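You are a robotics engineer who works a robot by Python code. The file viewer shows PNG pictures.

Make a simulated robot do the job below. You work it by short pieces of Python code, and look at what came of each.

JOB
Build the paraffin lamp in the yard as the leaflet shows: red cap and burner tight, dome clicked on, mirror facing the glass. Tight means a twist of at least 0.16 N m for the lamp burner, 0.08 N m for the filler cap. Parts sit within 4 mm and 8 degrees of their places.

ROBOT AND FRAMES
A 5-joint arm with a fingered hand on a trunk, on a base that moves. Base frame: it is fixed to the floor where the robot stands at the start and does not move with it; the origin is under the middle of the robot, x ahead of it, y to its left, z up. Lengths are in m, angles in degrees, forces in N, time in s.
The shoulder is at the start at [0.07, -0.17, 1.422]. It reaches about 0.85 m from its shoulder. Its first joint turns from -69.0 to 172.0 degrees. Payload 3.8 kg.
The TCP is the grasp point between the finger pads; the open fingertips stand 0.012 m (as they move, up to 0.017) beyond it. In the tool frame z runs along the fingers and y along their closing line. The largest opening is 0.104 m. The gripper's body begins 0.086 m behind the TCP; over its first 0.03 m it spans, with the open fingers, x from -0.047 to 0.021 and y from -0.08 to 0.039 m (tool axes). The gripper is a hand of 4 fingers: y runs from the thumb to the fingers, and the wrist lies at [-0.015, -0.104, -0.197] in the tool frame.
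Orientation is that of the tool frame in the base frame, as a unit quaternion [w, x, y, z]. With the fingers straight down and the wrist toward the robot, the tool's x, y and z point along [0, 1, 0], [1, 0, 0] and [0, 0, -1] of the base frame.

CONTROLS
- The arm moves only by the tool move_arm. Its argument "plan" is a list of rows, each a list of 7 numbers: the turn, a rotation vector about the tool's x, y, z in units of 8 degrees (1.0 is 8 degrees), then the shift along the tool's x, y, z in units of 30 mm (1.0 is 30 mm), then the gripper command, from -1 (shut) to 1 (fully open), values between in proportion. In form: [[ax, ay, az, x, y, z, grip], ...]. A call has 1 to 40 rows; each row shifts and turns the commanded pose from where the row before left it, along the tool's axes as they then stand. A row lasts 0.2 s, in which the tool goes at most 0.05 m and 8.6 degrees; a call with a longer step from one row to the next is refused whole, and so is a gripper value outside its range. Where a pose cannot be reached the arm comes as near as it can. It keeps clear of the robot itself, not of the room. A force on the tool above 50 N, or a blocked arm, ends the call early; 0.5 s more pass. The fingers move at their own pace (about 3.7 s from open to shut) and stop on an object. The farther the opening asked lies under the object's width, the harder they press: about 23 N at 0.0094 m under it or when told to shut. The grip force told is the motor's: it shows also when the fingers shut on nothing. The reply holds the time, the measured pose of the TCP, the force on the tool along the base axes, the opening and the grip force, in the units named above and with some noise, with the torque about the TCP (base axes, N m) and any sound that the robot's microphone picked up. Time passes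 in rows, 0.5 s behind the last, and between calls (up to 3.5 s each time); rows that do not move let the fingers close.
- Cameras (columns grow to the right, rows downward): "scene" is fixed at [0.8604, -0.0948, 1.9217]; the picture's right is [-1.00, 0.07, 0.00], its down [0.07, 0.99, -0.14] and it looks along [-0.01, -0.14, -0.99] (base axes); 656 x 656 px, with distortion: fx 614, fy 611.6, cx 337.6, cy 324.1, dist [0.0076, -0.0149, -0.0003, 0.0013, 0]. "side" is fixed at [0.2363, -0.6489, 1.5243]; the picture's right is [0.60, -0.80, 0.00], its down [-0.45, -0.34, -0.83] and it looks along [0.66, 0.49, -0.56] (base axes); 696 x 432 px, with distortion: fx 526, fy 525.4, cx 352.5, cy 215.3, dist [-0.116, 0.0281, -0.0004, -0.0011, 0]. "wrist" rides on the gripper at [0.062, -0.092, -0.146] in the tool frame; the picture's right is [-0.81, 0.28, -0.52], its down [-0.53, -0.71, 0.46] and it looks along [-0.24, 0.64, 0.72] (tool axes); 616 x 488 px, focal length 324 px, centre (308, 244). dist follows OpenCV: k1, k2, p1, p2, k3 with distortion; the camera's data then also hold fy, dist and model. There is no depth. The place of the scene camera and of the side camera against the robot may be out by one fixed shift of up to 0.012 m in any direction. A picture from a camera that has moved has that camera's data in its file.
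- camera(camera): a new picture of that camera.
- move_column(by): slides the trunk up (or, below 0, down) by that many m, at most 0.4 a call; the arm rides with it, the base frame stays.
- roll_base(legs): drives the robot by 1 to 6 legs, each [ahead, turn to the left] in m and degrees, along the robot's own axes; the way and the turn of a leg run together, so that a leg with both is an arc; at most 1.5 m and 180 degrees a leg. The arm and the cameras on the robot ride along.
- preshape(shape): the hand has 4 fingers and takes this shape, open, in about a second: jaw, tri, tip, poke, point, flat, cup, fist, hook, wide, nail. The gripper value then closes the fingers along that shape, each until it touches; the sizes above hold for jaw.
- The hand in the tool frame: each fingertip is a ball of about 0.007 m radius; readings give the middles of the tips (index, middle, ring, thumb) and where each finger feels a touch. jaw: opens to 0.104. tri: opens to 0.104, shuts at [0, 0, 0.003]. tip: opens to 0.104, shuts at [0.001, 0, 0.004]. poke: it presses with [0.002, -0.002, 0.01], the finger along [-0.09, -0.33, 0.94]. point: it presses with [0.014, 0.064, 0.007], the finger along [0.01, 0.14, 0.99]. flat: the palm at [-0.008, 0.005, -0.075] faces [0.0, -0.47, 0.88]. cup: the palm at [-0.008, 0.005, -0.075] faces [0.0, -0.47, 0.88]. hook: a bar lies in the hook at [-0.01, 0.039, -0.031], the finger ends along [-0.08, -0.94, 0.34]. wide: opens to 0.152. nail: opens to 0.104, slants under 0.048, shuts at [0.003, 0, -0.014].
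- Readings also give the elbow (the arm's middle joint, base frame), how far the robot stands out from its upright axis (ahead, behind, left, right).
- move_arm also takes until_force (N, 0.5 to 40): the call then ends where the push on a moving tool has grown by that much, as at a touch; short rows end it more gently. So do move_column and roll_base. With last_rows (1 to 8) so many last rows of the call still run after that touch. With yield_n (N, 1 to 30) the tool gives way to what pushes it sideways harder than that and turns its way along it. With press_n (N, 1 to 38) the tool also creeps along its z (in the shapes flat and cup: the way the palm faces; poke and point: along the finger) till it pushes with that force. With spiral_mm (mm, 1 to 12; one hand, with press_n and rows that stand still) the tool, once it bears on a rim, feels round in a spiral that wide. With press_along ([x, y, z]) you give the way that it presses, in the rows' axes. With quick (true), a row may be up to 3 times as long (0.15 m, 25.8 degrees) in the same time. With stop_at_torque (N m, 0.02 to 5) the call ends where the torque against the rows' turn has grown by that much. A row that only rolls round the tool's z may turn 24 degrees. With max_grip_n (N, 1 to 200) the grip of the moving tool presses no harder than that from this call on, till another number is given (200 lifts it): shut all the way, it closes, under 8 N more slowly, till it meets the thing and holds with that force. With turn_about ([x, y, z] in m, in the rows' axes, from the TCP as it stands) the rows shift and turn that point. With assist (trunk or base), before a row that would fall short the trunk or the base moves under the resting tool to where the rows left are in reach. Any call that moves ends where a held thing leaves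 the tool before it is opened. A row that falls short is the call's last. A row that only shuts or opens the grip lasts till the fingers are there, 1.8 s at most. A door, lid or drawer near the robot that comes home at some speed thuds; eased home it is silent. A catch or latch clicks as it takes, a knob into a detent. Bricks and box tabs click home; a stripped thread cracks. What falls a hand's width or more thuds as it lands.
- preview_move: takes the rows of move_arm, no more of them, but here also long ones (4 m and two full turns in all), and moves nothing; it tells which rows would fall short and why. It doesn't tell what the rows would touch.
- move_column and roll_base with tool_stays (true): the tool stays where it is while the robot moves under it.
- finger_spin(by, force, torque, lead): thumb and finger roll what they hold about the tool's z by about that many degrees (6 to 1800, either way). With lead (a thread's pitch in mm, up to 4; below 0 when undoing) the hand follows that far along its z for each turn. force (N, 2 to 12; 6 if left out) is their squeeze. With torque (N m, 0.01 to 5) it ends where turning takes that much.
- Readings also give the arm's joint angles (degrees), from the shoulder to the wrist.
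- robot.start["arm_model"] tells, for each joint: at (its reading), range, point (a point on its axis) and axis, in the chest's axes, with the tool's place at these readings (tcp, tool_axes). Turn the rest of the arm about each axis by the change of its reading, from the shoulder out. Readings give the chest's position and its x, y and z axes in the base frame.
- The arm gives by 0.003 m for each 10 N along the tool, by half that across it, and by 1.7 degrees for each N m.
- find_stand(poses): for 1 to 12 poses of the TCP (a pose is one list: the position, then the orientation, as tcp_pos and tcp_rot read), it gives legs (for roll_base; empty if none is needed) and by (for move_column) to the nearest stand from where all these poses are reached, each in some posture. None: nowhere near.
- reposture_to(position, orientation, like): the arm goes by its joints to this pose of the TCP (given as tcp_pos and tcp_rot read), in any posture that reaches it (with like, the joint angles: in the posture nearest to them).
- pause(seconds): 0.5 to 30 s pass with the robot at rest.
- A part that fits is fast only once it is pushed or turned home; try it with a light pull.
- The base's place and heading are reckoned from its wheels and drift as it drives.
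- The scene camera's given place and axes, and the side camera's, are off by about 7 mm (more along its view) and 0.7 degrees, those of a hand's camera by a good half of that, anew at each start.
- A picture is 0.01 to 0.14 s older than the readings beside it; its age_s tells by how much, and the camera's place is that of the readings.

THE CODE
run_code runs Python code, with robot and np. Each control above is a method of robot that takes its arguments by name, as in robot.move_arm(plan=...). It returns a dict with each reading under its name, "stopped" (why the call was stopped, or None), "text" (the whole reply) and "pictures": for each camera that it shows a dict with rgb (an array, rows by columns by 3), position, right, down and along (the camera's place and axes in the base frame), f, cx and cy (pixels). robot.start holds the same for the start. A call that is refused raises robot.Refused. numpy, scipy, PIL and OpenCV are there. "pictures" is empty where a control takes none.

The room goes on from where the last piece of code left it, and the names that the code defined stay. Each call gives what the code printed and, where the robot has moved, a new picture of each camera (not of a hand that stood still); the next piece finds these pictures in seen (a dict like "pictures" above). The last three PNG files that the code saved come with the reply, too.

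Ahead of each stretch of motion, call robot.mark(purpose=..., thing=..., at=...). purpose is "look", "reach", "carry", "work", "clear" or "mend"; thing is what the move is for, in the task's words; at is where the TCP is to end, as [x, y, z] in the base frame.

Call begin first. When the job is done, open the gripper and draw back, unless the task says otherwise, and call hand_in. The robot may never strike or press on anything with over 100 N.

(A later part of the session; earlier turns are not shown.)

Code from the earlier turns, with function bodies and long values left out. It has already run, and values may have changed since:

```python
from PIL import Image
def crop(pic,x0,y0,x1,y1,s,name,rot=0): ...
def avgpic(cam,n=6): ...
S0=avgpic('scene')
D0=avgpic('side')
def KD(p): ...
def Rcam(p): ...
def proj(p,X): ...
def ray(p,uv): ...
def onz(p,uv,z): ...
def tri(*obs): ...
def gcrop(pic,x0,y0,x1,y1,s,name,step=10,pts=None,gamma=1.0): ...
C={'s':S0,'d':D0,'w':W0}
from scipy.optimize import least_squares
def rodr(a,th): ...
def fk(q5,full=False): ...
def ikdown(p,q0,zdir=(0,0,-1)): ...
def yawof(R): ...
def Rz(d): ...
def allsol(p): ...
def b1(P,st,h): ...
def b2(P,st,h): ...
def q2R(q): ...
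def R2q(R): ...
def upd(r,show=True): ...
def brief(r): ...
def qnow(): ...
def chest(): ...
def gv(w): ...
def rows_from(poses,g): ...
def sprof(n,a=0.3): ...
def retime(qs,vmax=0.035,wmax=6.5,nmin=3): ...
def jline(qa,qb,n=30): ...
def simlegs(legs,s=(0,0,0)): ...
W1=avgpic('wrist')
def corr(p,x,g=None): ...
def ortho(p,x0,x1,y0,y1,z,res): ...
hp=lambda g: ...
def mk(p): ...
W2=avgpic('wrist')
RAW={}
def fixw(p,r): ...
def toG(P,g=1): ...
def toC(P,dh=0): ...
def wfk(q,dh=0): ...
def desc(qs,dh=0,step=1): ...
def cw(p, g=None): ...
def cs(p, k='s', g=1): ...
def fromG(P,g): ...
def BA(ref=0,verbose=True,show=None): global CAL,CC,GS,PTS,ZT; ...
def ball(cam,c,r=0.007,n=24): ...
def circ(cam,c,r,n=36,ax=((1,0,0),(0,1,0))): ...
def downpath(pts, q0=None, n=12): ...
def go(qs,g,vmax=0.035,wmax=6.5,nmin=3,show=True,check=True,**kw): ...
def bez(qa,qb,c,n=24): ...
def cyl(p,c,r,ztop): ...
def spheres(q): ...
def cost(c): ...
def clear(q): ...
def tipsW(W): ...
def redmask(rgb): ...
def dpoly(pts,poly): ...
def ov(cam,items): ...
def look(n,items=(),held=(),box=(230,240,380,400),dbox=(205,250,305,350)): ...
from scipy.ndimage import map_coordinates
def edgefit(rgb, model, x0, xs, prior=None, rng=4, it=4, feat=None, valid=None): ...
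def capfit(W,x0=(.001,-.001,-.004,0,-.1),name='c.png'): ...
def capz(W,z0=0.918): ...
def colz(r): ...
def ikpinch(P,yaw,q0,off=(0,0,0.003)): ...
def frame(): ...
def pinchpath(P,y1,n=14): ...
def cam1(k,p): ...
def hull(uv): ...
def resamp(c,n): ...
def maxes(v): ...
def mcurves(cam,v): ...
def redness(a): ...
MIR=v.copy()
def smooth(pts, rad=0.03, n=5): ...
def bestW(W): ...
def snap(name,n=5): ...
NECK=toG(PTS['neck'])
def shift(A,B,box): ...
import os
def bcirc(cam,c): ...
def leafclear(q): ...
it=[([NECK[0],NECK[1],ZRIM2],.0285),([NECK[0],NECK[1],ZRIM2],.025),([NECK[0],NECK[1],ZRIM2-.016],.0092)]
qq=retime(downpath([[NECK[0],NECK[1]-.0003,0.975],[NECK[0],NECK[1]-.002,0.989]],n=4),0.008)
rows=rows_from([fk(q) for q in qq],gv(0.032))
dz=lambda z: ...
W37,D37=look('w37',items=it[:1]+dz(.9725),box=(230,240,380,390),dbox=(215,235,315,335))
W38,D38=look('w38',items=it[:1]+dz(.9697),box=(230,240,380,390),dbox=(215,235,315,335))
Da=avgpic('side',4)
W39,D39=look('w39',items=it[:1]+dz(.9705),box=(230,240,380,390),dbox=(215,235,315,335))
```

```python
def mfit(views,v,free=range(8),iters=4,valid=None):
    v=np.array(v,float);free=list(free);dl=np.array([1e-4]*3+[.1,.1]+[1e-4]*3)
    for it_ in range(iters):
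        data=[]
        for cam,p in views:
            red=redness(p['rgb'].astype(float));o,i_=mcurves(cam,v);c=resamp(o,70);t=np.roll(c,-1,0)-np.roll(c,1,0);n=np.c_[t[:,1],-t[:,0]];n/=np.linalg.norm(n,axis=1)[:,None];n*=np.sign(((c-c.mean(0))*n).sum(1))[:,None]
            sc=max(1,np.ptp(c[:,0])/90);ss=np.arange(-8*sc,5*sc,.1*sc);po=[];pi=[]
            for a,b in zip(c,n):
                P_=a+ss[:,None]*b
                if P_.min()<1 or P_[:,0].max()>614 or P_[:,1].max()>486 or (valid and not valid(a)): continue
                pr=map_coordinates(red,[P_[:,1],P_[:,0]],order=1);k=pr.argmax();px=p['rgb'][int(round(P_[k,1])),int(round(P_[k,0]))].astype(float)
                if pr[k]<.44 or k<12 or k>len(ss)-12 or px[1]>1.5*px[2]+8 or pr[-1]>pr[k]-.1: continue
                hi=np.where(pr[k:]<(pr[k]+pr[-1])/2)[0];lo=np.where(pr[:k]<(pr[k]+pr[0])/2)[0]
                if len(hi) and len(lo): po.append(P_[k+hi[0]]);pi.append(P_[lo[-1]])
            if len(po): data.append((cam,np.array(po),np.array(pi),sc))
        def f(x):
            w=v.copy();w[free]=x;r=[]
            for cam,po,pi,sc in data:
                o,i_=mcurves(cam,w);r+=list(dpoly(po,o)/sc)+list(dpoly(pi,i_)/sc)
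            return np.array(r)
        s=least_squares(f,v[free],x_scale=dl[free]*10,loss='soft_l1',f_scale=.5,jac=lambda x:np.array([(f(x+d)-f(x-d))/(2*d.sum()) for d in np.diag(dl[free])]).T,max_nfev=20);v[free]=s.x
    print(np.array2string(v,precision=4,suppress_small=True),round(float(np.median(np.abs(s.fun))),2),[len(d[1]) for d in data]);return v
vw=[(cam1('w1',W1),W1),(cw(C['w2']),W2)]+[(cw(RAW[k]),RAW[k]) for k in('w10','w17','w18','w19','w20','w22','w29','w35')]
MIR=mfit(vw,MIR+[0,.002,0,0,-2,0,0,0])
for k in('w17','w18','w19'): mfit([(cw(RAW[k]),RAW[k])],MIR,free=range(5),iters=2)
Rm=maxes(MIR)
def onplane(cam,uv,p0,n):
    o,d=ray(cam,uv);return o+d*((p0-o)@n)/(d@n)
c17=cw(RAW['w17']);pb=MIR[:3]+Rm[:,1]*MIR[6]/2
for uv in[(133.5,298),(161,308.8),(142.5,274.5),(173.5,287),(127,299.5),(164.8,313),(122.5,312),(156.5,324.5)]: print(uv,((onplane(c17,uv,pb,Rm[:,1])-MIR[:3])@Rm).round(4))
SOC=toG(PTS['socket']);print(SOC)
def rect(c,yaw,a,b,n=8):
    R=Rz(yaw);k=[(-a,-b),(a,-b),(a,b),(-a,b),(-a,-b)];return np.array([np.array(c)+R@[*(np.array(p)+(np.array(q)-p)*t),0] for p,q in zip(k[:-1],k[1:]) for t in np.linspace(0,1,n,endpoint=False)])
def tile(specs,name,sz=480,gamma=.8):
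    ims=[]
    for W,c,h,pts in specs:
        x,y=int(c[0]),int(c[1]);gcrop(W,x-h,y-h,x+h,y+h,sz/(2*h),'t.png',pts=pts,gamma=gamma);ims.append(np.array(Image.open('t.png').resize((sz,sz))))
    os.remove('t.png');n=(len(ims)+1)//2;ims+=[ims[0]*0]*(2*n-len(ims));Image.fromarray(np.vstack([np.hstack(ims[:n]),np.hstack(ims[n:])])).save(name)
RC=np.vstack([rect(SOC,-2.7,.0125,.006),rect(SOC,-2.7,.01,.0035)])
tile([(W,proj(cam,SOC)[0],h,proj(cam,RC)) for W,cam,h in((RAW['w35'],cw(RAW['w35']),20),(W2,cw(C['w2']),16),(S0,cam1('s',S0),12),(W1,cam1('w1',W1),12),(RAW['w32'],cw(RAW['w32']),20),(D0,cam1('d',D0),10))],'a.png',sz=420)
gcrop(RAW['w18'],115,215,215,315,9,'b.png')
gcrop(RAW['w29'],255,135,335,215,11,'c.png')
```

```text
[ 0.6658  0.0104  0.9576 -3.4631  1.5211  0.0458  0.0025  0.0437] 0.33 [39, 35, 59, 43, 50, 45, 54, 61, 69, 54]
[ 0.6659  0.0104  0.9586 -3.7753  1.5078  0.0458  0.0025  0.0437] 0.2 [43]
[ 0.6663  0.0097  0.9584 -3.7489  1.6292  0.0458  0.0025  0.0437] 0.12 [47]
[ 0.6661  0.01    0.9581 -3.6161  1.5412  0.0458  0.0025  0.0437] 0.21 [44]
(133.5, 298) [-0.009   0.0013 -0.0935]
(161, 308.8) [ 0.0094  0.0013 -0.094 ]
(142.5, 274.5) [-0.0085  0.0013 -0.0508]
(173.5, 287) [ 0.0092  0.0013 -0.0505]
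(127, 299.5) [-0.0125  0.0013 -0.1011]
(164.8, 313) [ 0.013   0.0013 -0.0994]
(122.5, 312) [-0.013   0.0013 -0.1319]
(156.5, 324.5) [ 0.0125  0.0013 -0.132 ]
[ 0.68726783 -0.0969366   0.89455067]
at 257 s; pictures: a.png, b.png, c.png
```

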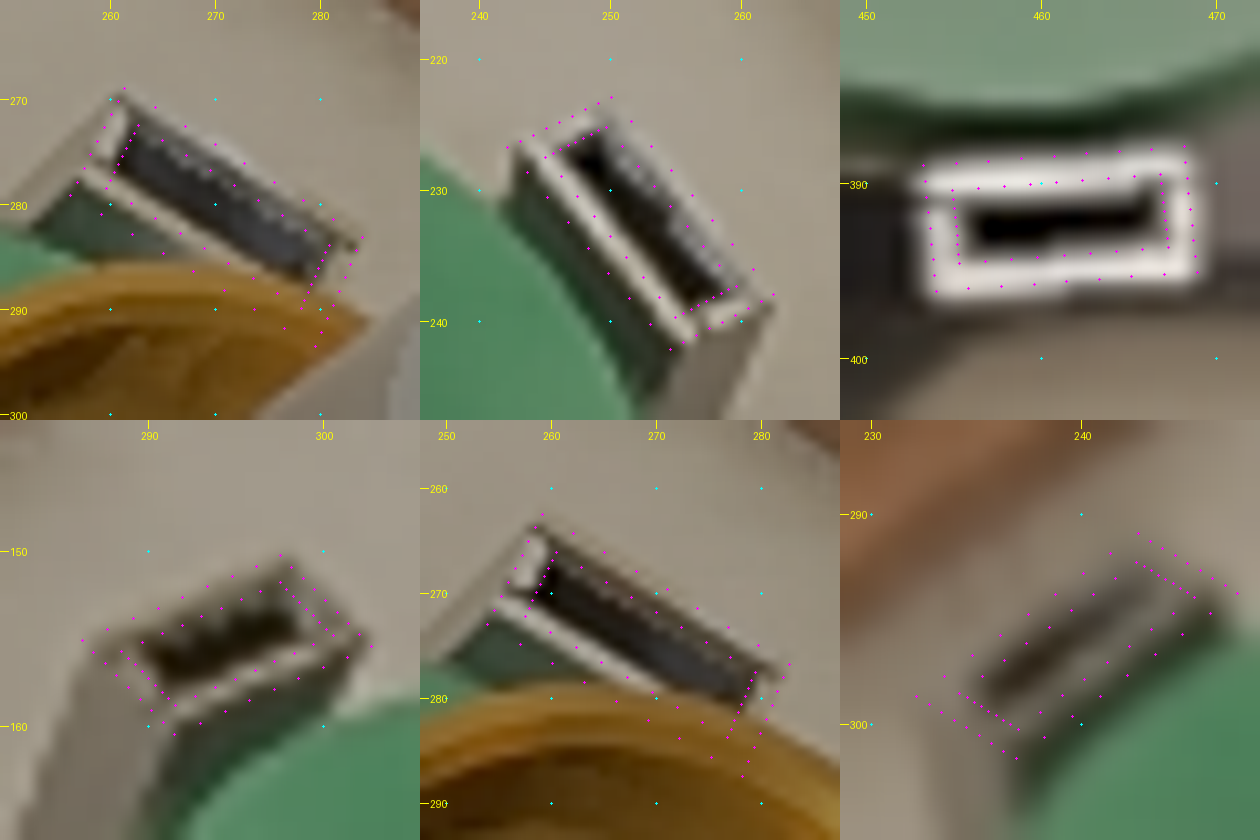

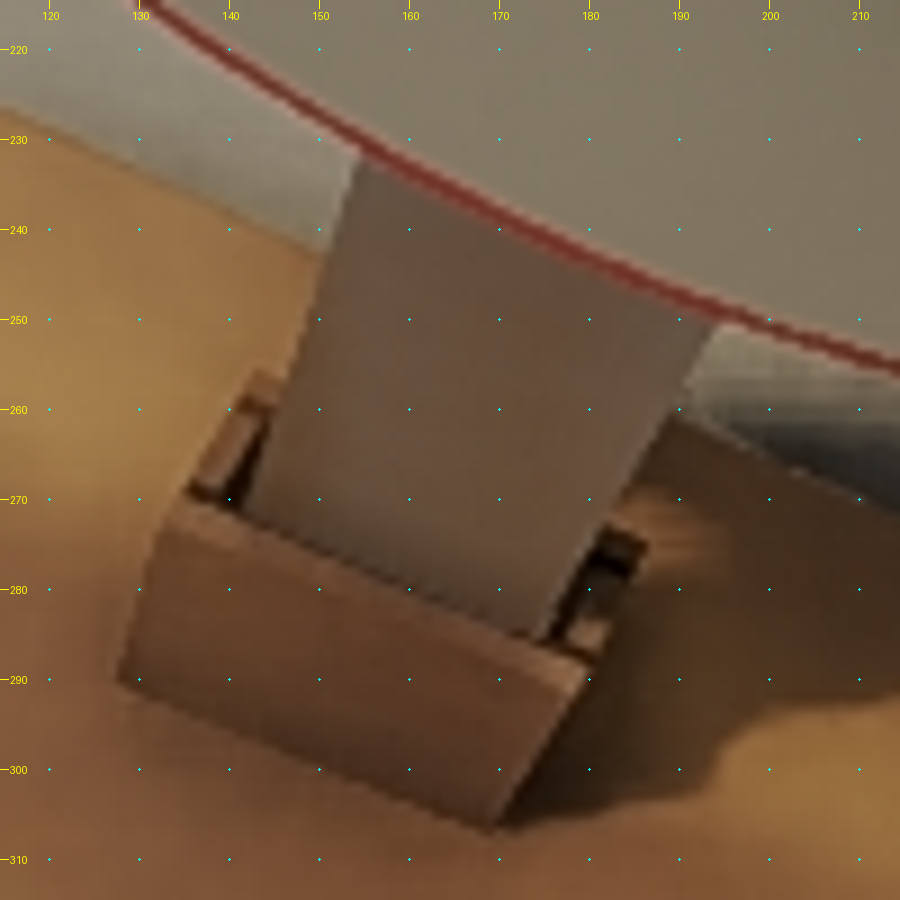

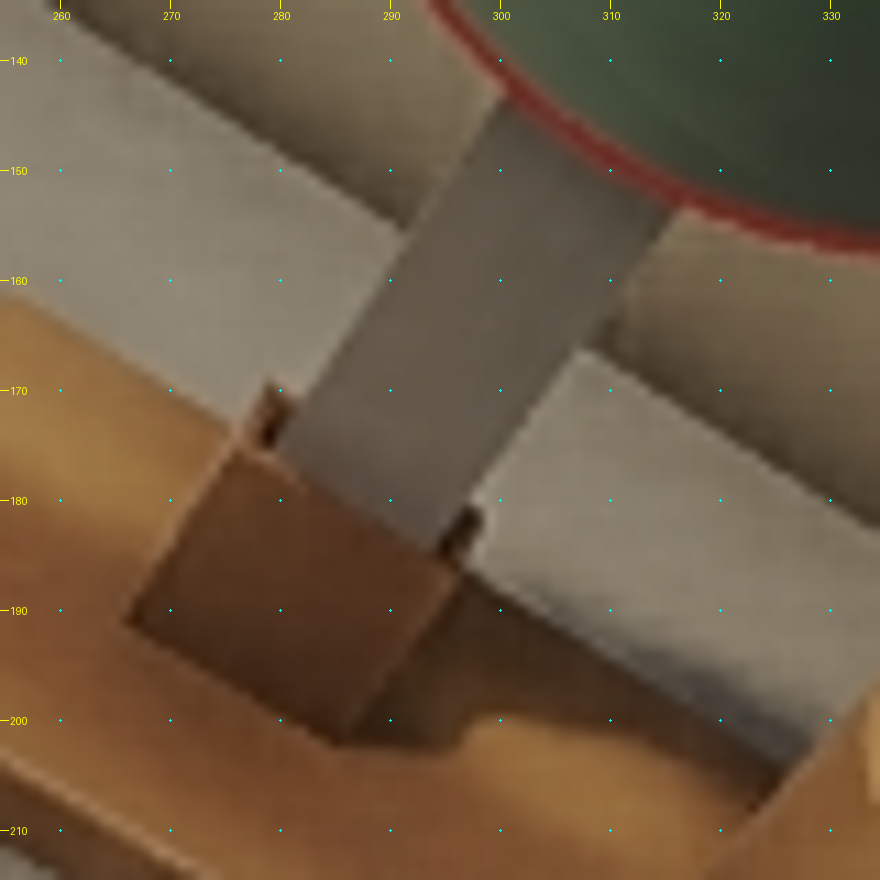

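```python
c18=cw(RAW['w18']);c29=cw(RAW['w29'])
obs=[(c17,(-1,-1,0),(122.5,312)),(c17,(1,-1,0),(156.5,324.5)),(c17,(-1,-1,1),(127,299.5)),(c17,(1,-1,1),(164.5,313.5)),(c17,(-1,1,1),(135.3,285.5)),(c18,(-1,-1,0),(127.7,290.3)),(c18,(1,-1,0),(169,307)),(c18,(-1,-1,1),(133,273)),(c18,(1,-1,1),(179,292)),(c18,(-1,1,1),(143,255.7)),(c29,(-1,-1,0),(266,191.2)),(c29,(1,-1,0),(284.8,202.3)),(c29,(-1,1,1),(279,169))]
f=lambda v:np.concatenate([proj(c,np.array([v[0],v[1],v[4] if k[2] else .8306])+Rz(-3.8)@[k[0]*v[2],k[1]*v[3],0])[0]-uv for c,k,uv in obs])
s=least_squares(f,[.666,.015,.0125,.0055,.86],x_scale=.001);print('holder',s.x.round(4),np.abs(s.fun).max());HOLD=s.x
print('slot mid in mirror frame',((np.array([HOLD[0],HOLD[1],(HOLD[4]+.8306)/2])-MIR[:3])@Rm).round(4))
def posepath(pts,yaw_end=None,n=3):
    qs=np.array(downpath(pts,n=n))
    if yaw_end is None: return qs
    qe=ikpinch(np.array(pts[-1]),yaw_end,qs[-1],off=(0,0,0));T=np.array([fk(q)[0] for q in qs]);d=np.r_[0,np.cumsum(np.linalg.norm(np.diff(T,axis=0),axis=1))]
    return qs+np.outer(d/d[-1],qe-qs[-1])
MG=np.array([MIR[0]+.0002,0.0104,0.992])
robot.mark(purpose="clear",thing="dome",at=[NECK[0],NECK[1],0.966])
r=upd(robot.move_arm(plan=[[0,0,0,0,0,0,gv(0.030)]]))
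robot.mark(purpose="reach",thing="mirror",at=MG.tolist())
r=go(posepath(smooth([[NECK[0],NECK[1],1.005],[MG[0],-0.06,1.035],[MG[0],MG[1],1.037],MG],[.02,.03,.02]),88.8),gv(0.030),vmax=0.022,show='all')
W40=snap('w40');D40=avgpic('side',4);print(W40['tcp'].round(4),yawof(W40['Rt']))
v=mfit([(cw(W40),W40)],MIR,free=range(5),iters=3)
print('disc centre in tool',((v[:3]-W40['tcp'])@W40['Rt']).round(4))
gcrop(W40,180,220,400,420,5,'a.png',pts=np.vstack([resamp(c,60) for c in mcurves(cw(W40),v)]));gcrop(D40,130,170,290,330,6,'b.png')
```

```text
holder [0.6668 0.019  0.0126 0.0055 0.8584] 1.3417468487673432
slot mid in mirror frame [ 0.0005  0.0056 -0.1133]
t: 258.5 | tcp_pos: [0.6853, -0.1624, 0.9656] | tcp_rot: [0.0, 0.015, 1.0, -0.003] | wrist_force: [-0.1, 0.7, -0.1] | mean force: [-0.01, -0.11, -0.56] | ft_torque: [0.01, 0.04, 0.0] | finger_gap: 0.0287 | gripper_force: 0.1 | joint angles: [-6.4, 1.9, 0.0, 121.2, 0.0, -78.2, 3.1] | joints allow a turn about the tool's z of: [0.0, 0.0] | robot x, y, heading: [0.5251, -0.601, 90.4] | chest position: [0.523, -0.5998, 1.4125]
t: 261.9
tcp_pos: [0.6654, 0.0111, 0.9926]
tcp_rot: [-0.015, 0.008, 1.0, 0.0]
wrist_force: [0.0, 0.2, 0.2]
ft_torque: [0.02, 0.02, -0.01]
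finger_gap: 0.0292
gripper_force: 0.1
shape: tri
fingertips: [[0.0079, 0.0222, 0.0041], [-0.0085, 0.0222, 0.0042], [-0.0251, -0.0071, -0.056], [0.0, -0.0232, 0.0032]]
joint angles: [23.1, -0.5, 0.0, 88.7, 0.0, -74.7, 2.1]
elbow: [0.6867, -0.3658, 1.1095]
joints allow a turn about the tool's z of: [0.0, 0.0]
trunk travel left (down, up): [-0.865, 0.075]
robot x, y, heading: [0.5251, -0.601, 90.4]
stands out: [0.669, 0.272, 0.309, 0.309]
chest position: [0.523, -0.5996, 1.4125]
chest axes: [[-0.0087, 1.0, -0.0002], [-1.0, -0.0087, 0.0002], [0.0002, 0.0002, 1.0]]
[0.6655 0.0117 0.9929] 88.95819550338582
[ 0.6643  0.0008  0.9732 -6.7487  1.8662  0.0458  0.0025  0.0437] 0.08 [27]
disc centre in tool [ 0.0004 -0.0109  0.0196]
at 262 s; pictures: scene, wrist, side, a.png, b.png
```

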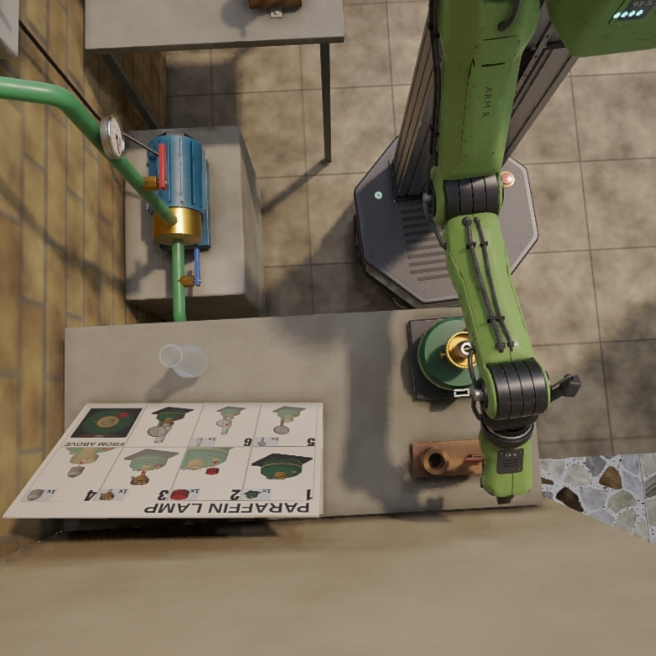

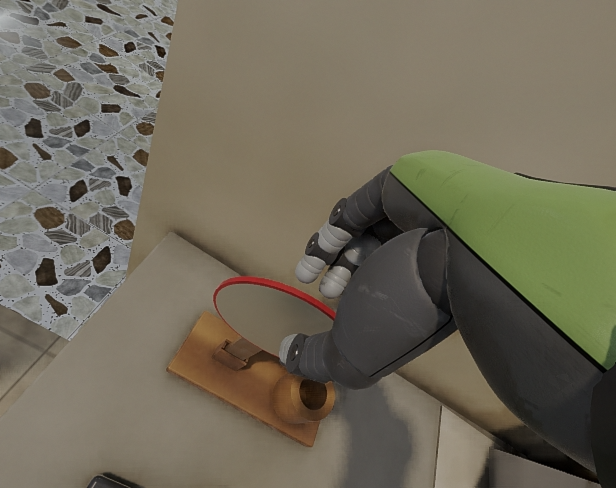

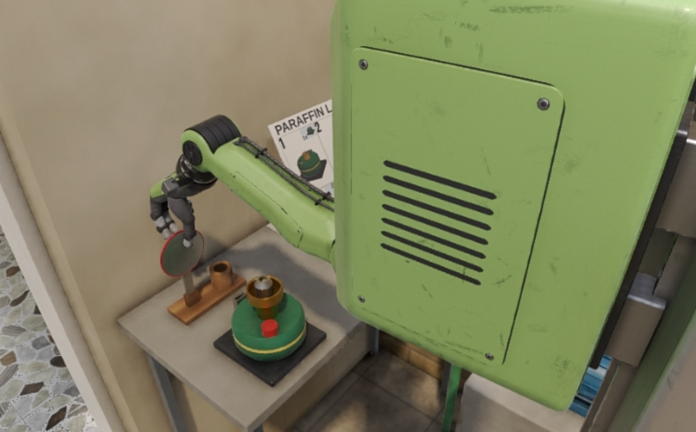

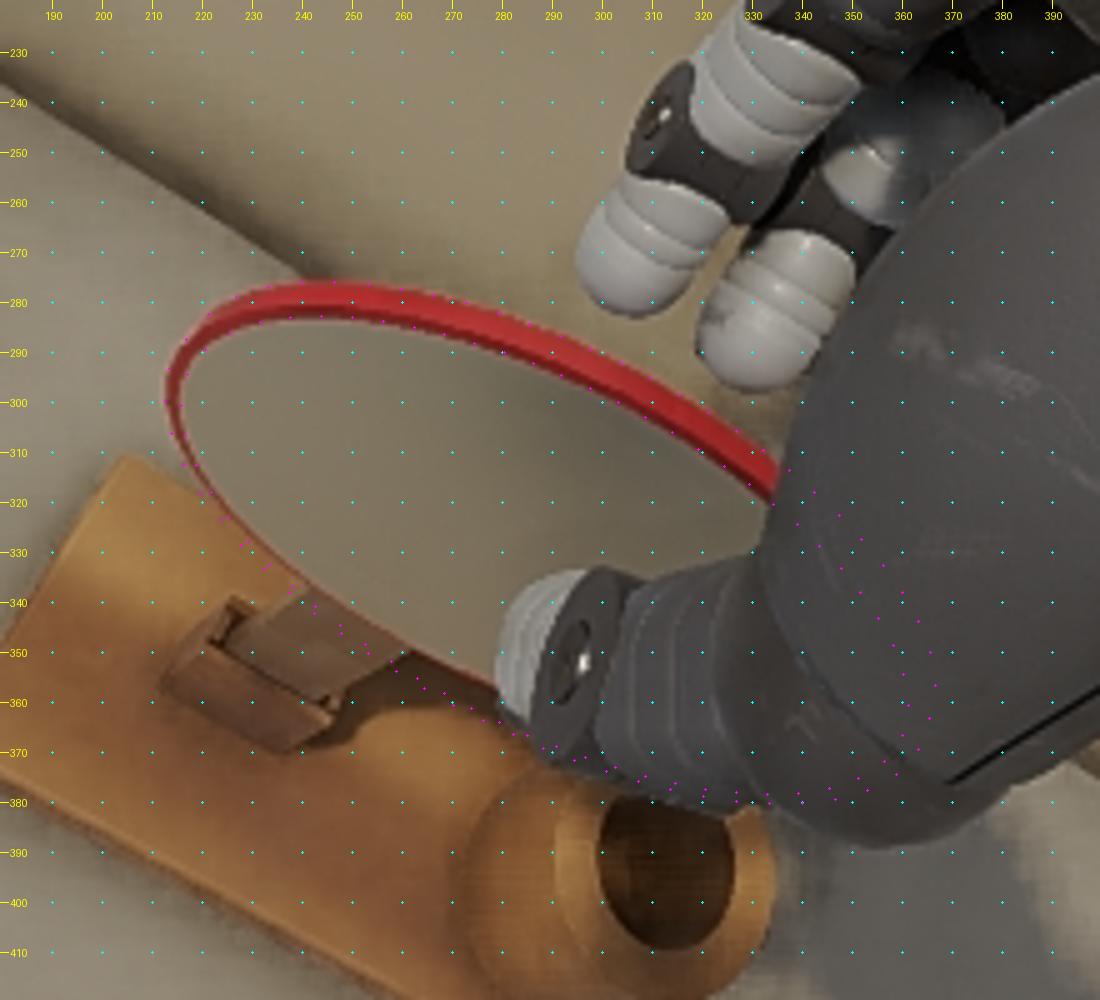

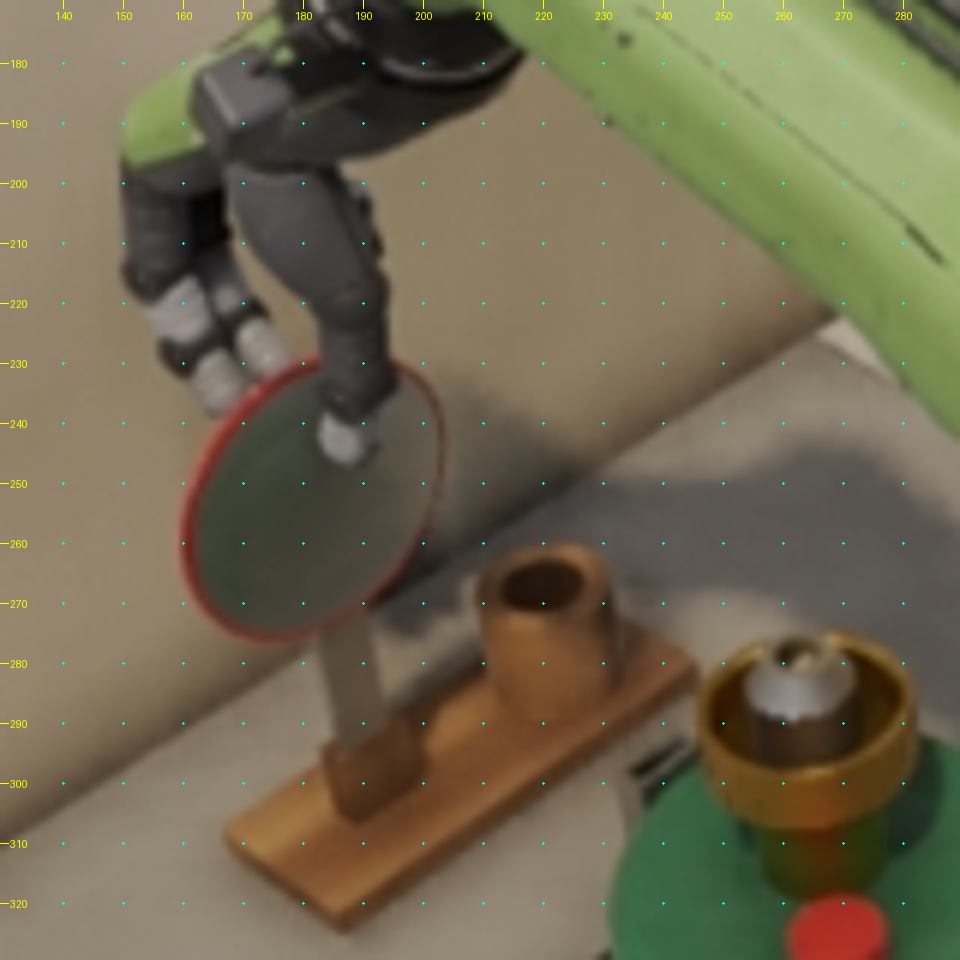

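```python
r=upd(robot.move_arm(plan=[[0,0,0,0,-.001/.03,0,gv(0.012)],[0,0,0,0,0,0,gv(0.012)],[0,0,0,0,0,0,-1]],max_grip_n=7),'all')
W41=snap('w41');D41=avgpic('side',4);print(W41['tcp'].round(4),yawof(W41['Rt']))
TANG=np.array([0.0,0.0052,-0.127])
def tangpts(v,n=14):
    R=maxes(v);return np.array([v[:3]+R@[sx*.009,TANG[1]+sy*.002,z] for sx,sy in((-1,-1),(1,-1),(-1,1)) for z in np.linspace(-.06,TANG[2],n)]+[v[:3]+R@[x,TANG[1]-.002,TANG[2]] for x in np.linspace(-.009,.009,7)])
gcrop(W41,180,250,360,400,6,'a.png',pts=np.vstack([resamp(c,60) for c in mcurves(cw(W41),MIR)]+[proj(cw(W41),tangpts(MIR))]));gcrop(D41,130,170,290,330,6,'b.png')
print('mirror',shift(D40,D41,(158,250,200,280)),'holder',shift(D0,D41,(163,300,200,328)))
```

```text
t: 263.7
tcp_pos: [0.6668, 0.0112, 0.9913]
tcp_rot: [-0.015, 0.007, 1.0, 0.001]
wrist_force: [1.0, 0.6, -0.1]
mean force: [-0.13, -0.02, 0.08]
ft_torque: [0.01, -0.02, 0.02]
finger_gap: 0.0
gripper_force: 6.5
shape: tri
fingertips: [[0.0092, 0.0082, 0.0043], [-0.0093, 0.0078, 0.0035], [-0.0249, -0.0072, -0.0599], [0.0002, -0.0069, 0.004]]
touch: [[0.0097, 0.0027, 0.0044], [-0.0082, 0.0032, 0.004], -, [0.0001, 0.0009, 0.0028]]
joint angles: [22.8, -0.5, 0.0, 89.1, 0.0, -74.9, 2.0]
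elbow: [0.6865, -0.367, 1.1126]
joints allow a turn about the tool's z of: [0.0, 0.0]
trunk travel left (down, up): [-0.865, 0.075]
robot x, y, heading: [0.5251, -0.601, 90.4]
stands out: [0.657, 0.272, 0.309, 0.309]
chest position: [0.523, -0.5997, 1.4125]
chest axes: [[-0.0087, 1.0, -0.0001], [-1.0, -0.0087, 0.0001], [0.0001, 0.0001, 1.0]]
[0.6658 0.0101 0.9923] 89.04179116698221
mirror (-0.1, -0.5, 0.959) holder (0.0, 0.1, 0.997)
at 264 s; pictures: scene, wrist, side, a.png, b.png
```

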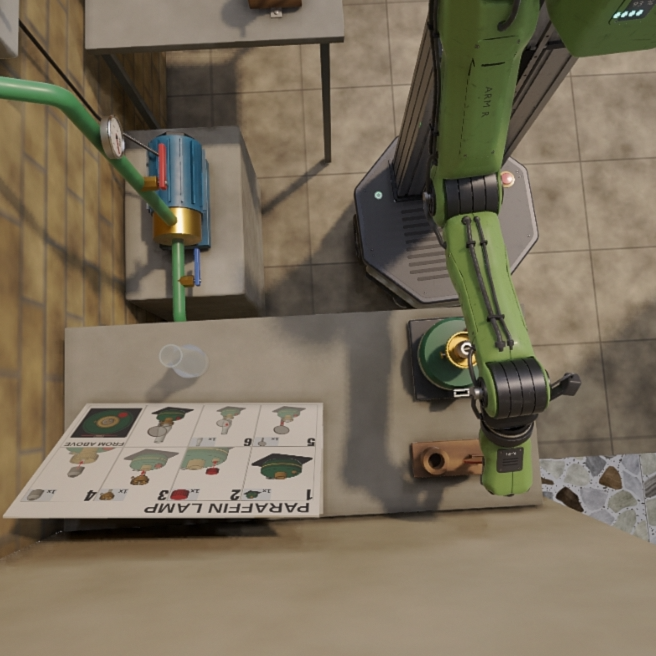

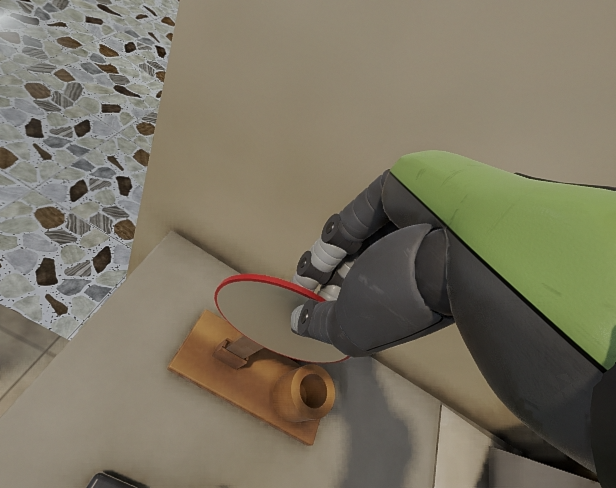

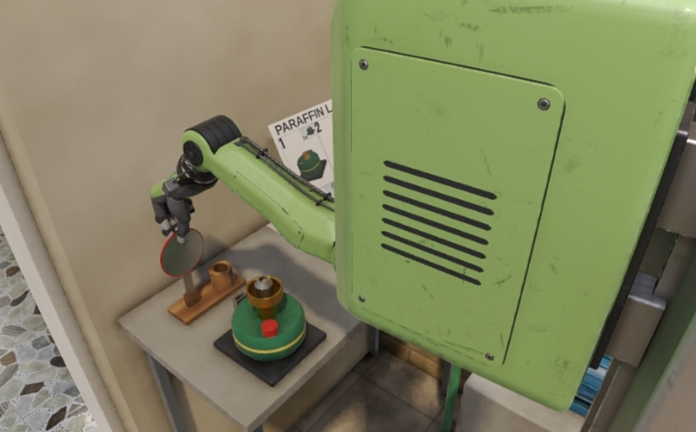

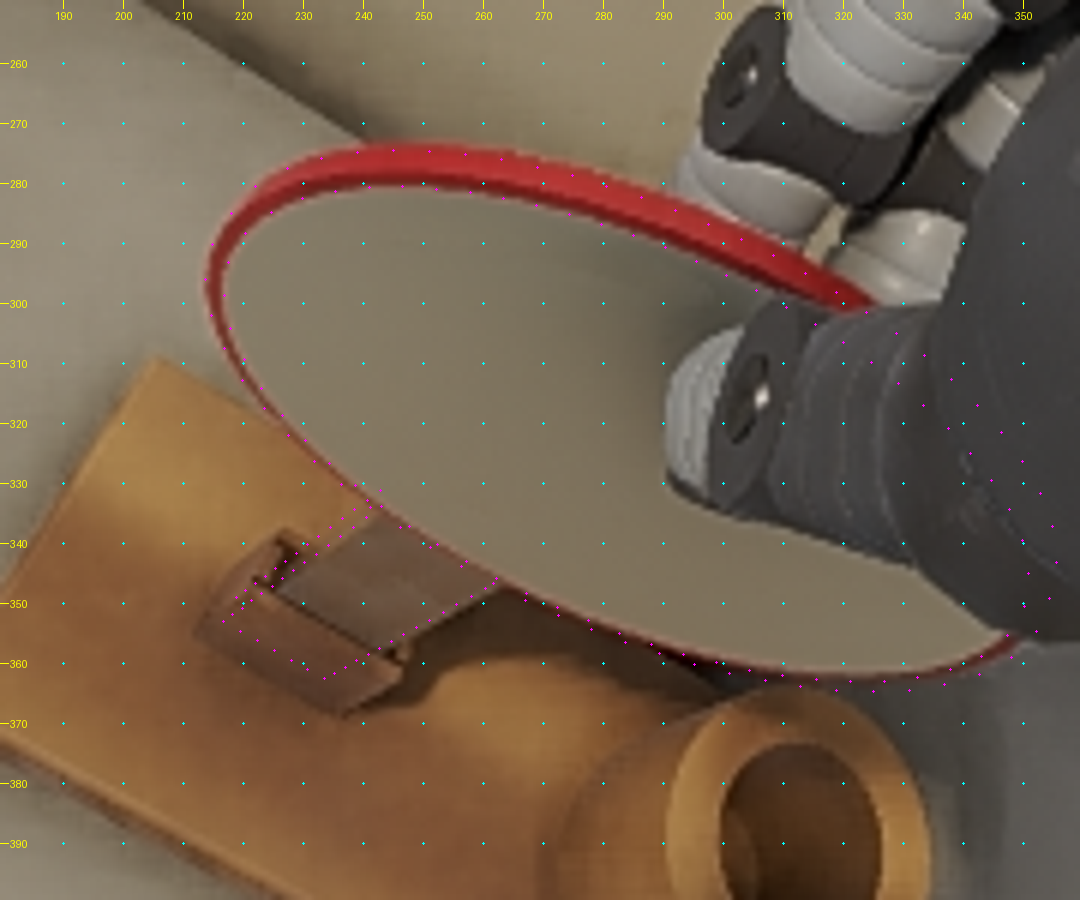

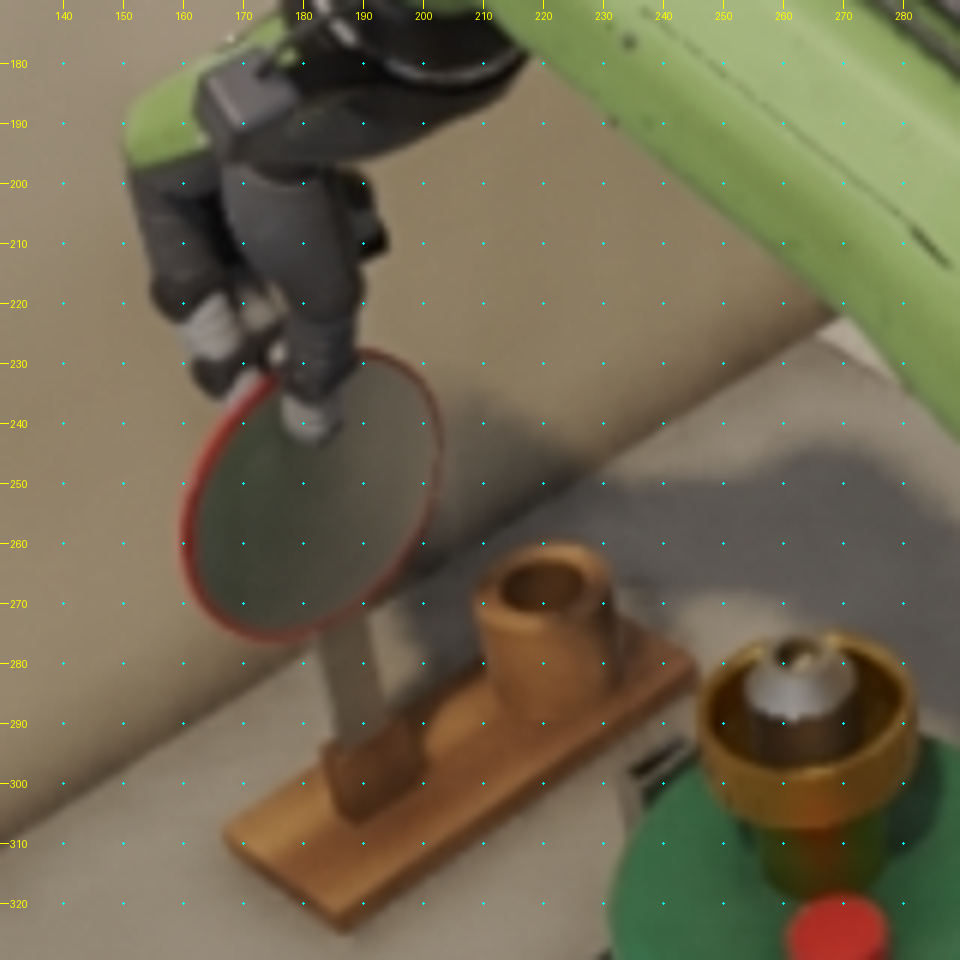

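```python
import inspect
T0=wfk(qnow())[0];print(T0)
robot.mark(purpose="carry",thing="mirror",at=[0.6868,-0.1057,1.02])
r=upd(robot.move_column(by=0.073,until_force=4),'all')
W42=snap('W42');D42=avgpic('side',4)
Image.fromarray(W42['rgb']).resize((1232,976),Image.BICUBIC).save('a.png')
gcrop(D42,130,150,330,350,5,'b.png')
```

```text
[0.66600045 0.01001011 0.99211631]
t: 268.7
tcp_pos: [0.6666, 0.0114, 1.0647]
tcp_rot: [-0.015, 0.007, 1.0, 0.0]
wrist_force: [0.0, 0.7, -0.3]
ft_torque: [-0.02, 0.04, -0.01]
finger_gap: 0.0
gripper_force: 6.9
shape: tri
fingertips: [[0.0092, 0.0082, 0.0043], [-0.0083, 0.0074, 0.004], [-0.0249, -0.0041, -0.0664], [0.0002, -0.0069, 0.004]]
touch: [[0.0091, 0.0024, 0.0036], [-0.0079, 0.0018, 0.0038], -, [0.0005, -0.0007, 0.0034]]
joint angles: [22.9, -0.5, 0.0, 89.1, 0.0, -74.9, 2.0]
elbow: [0.6847, -0.3676, 1.1838]
trunk travel left (down, up): [-0.938, 0.002]
robot x, y, heading: [0.5251, -0.601, 90.4]
stands out: [0.657, 0.272, 0.309, 0.309]
chest position: [0.5226, -0.5982, 1.4841]
chest axes: [[-0.0086, 1.0, 0.0], [-1.0, -0.0086, 0.0001], [0.0001, 0.0, 1.0]]
at 269 s; pictures: scene, wrist, side, a.png, b.png
```

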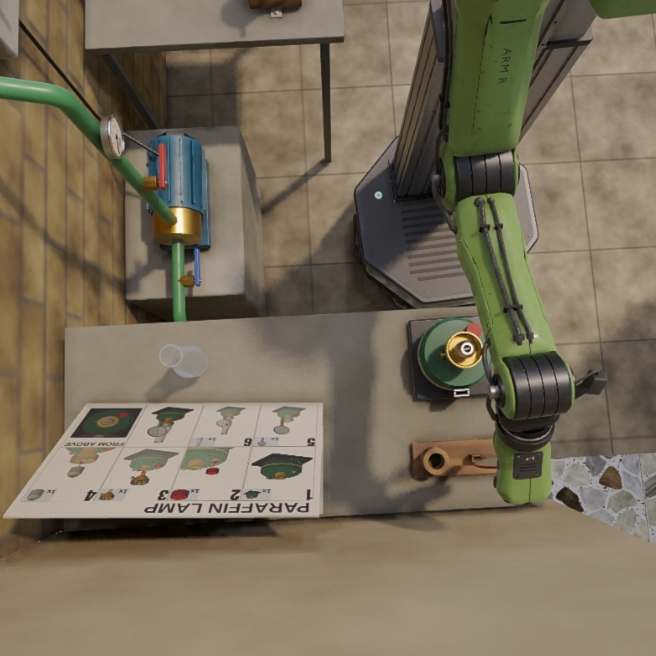

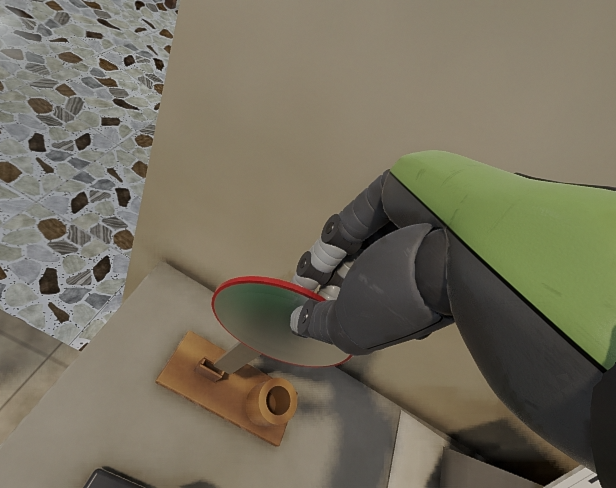

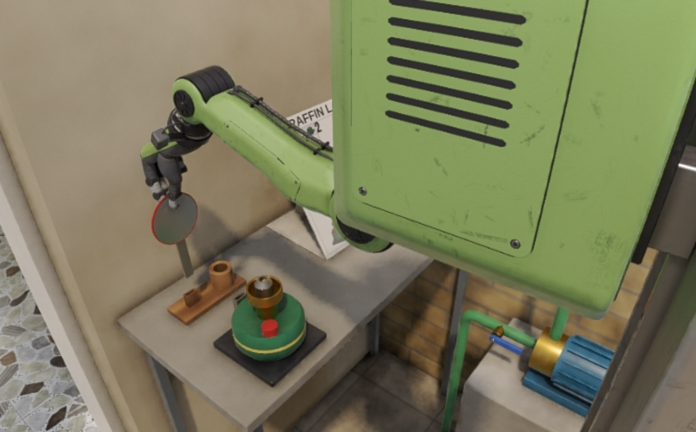

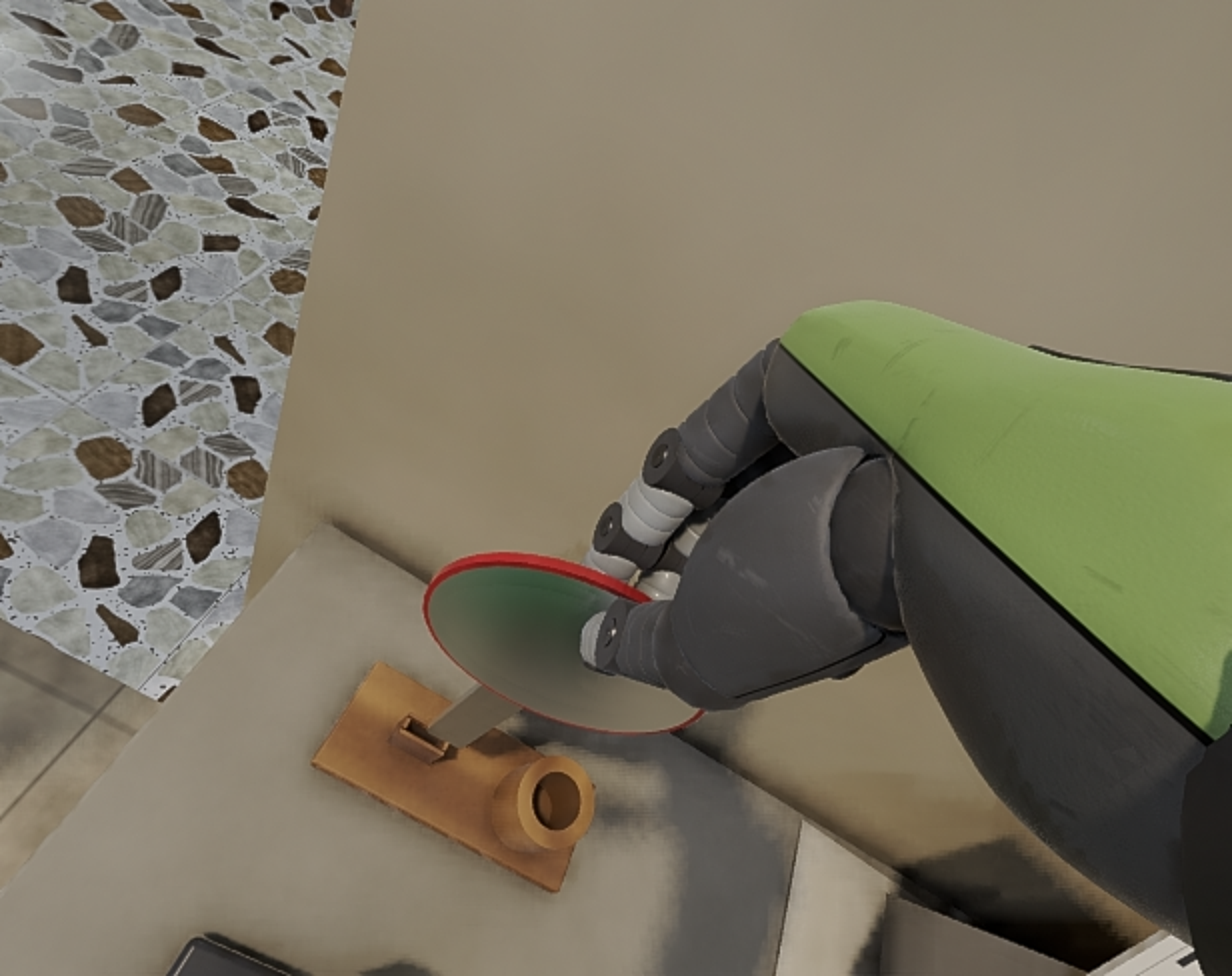

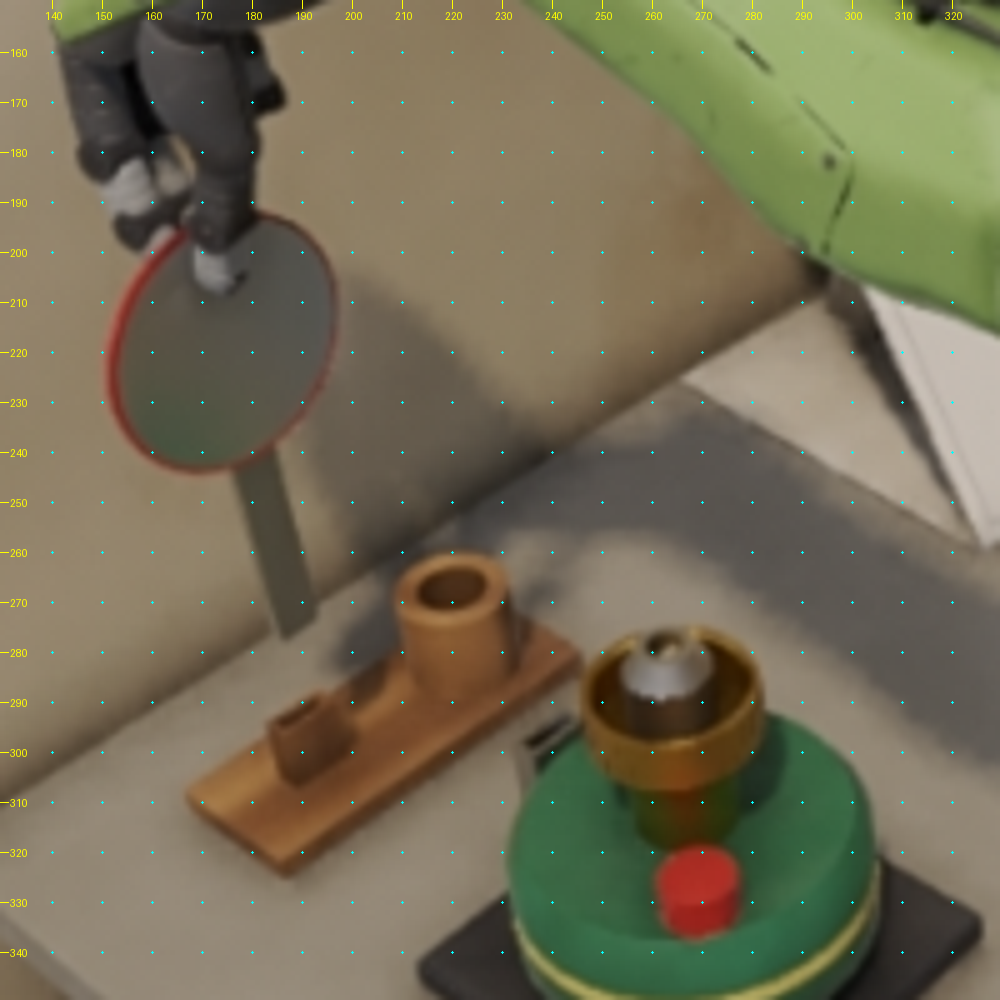

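```python
g=len(GS)-1
print(TANG,MIR,W42['tcp'])
v=np.array(MIR,float).copy();v[2]+=0.0725;v[4]=-1.5;v[1]-=0.001
cW=cw(W42);cD=cs(D42,'d',g)
v=mfit([(cW,W42),(cD,D42)],v,free=[0,1,2,3,4])
v=mfit([(cW,W42),(cD,D42)],v,free=[0,1,2,3,4])
def ov(cam,v): 
    o,i_=mcurves(cam,v);return np.vstack([resamp(o,50),[proj(cam,p) for p in tangpts(v)]])
gcrop(W42,190,265,370,395,7,'a.png',pts=ov(cW,v))
gcrop(D42,130,180,220,290,9,'b.png',pts=ov(cD,v))
gcrop(W42,200,335,270,390,16,'c.png',step=5)
```

```text
[ 0.      0.0052 -0.127 ] [ 6.65806575e-01  1.03986036e-02  9.57617689e-01 -3.46313545e+00
  1.52108742e+00  4.57686818e-02  2.50474166e-03  4.36680807e-02] [0.66583474 0.01071711 1.06592552]
[ 0.6661  0.009   1.0321 -1.1659 -2.5344  0.0458  0.0025  0.0437] 0.25 [30, 20]
[ 0.6661  0.009   1.0321 -1.176  -2.506   0.0458  0.0025  0.0437] 0.27 [30, 20]
Traceback (most recent call last):
  File "code72", line 9, in <module>
    gcrop(W42,190,265,370,395,7,'a.png',pts=ov(cW,v))
                                            ~~^^^^^^
  File "code72", line 8, in ov
    o,i_=mcurves(cam,v);return np.vstack([resamp(o,50),[proj(cam,p) for p in tangpts(v)]])
                               ~~~~~~~~~^^^^^^^^^^^^^^^^^^^^^^^^^^^^^^^^^^^^^^^^^^^^^^^^^^
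ValueError: all the input arrays must have same number of dimensions, but the array at index 0 has 2 dimension(s) and the array at index 1 has 3 dimension(s)
at 269 s; pictures: none, as the robot has not moved
```

```python
def ov(cam,v): 
    o,i_=mcurves(cam,v);return np.vstack([resamp(o,50),proj(cam,tangpts(v))])
gcrop(W42,190,265,370,395,7,'a.png',pts=ov(cW,v))
gcrop(D42,130,180,220,290,9,'b.png',pts=ov(cD,v))
gcrop(W42,200,335,270,390,16,'c.png',step=5)
```

```text
at 269 s; pictures: a.png, b.png, c.png
```

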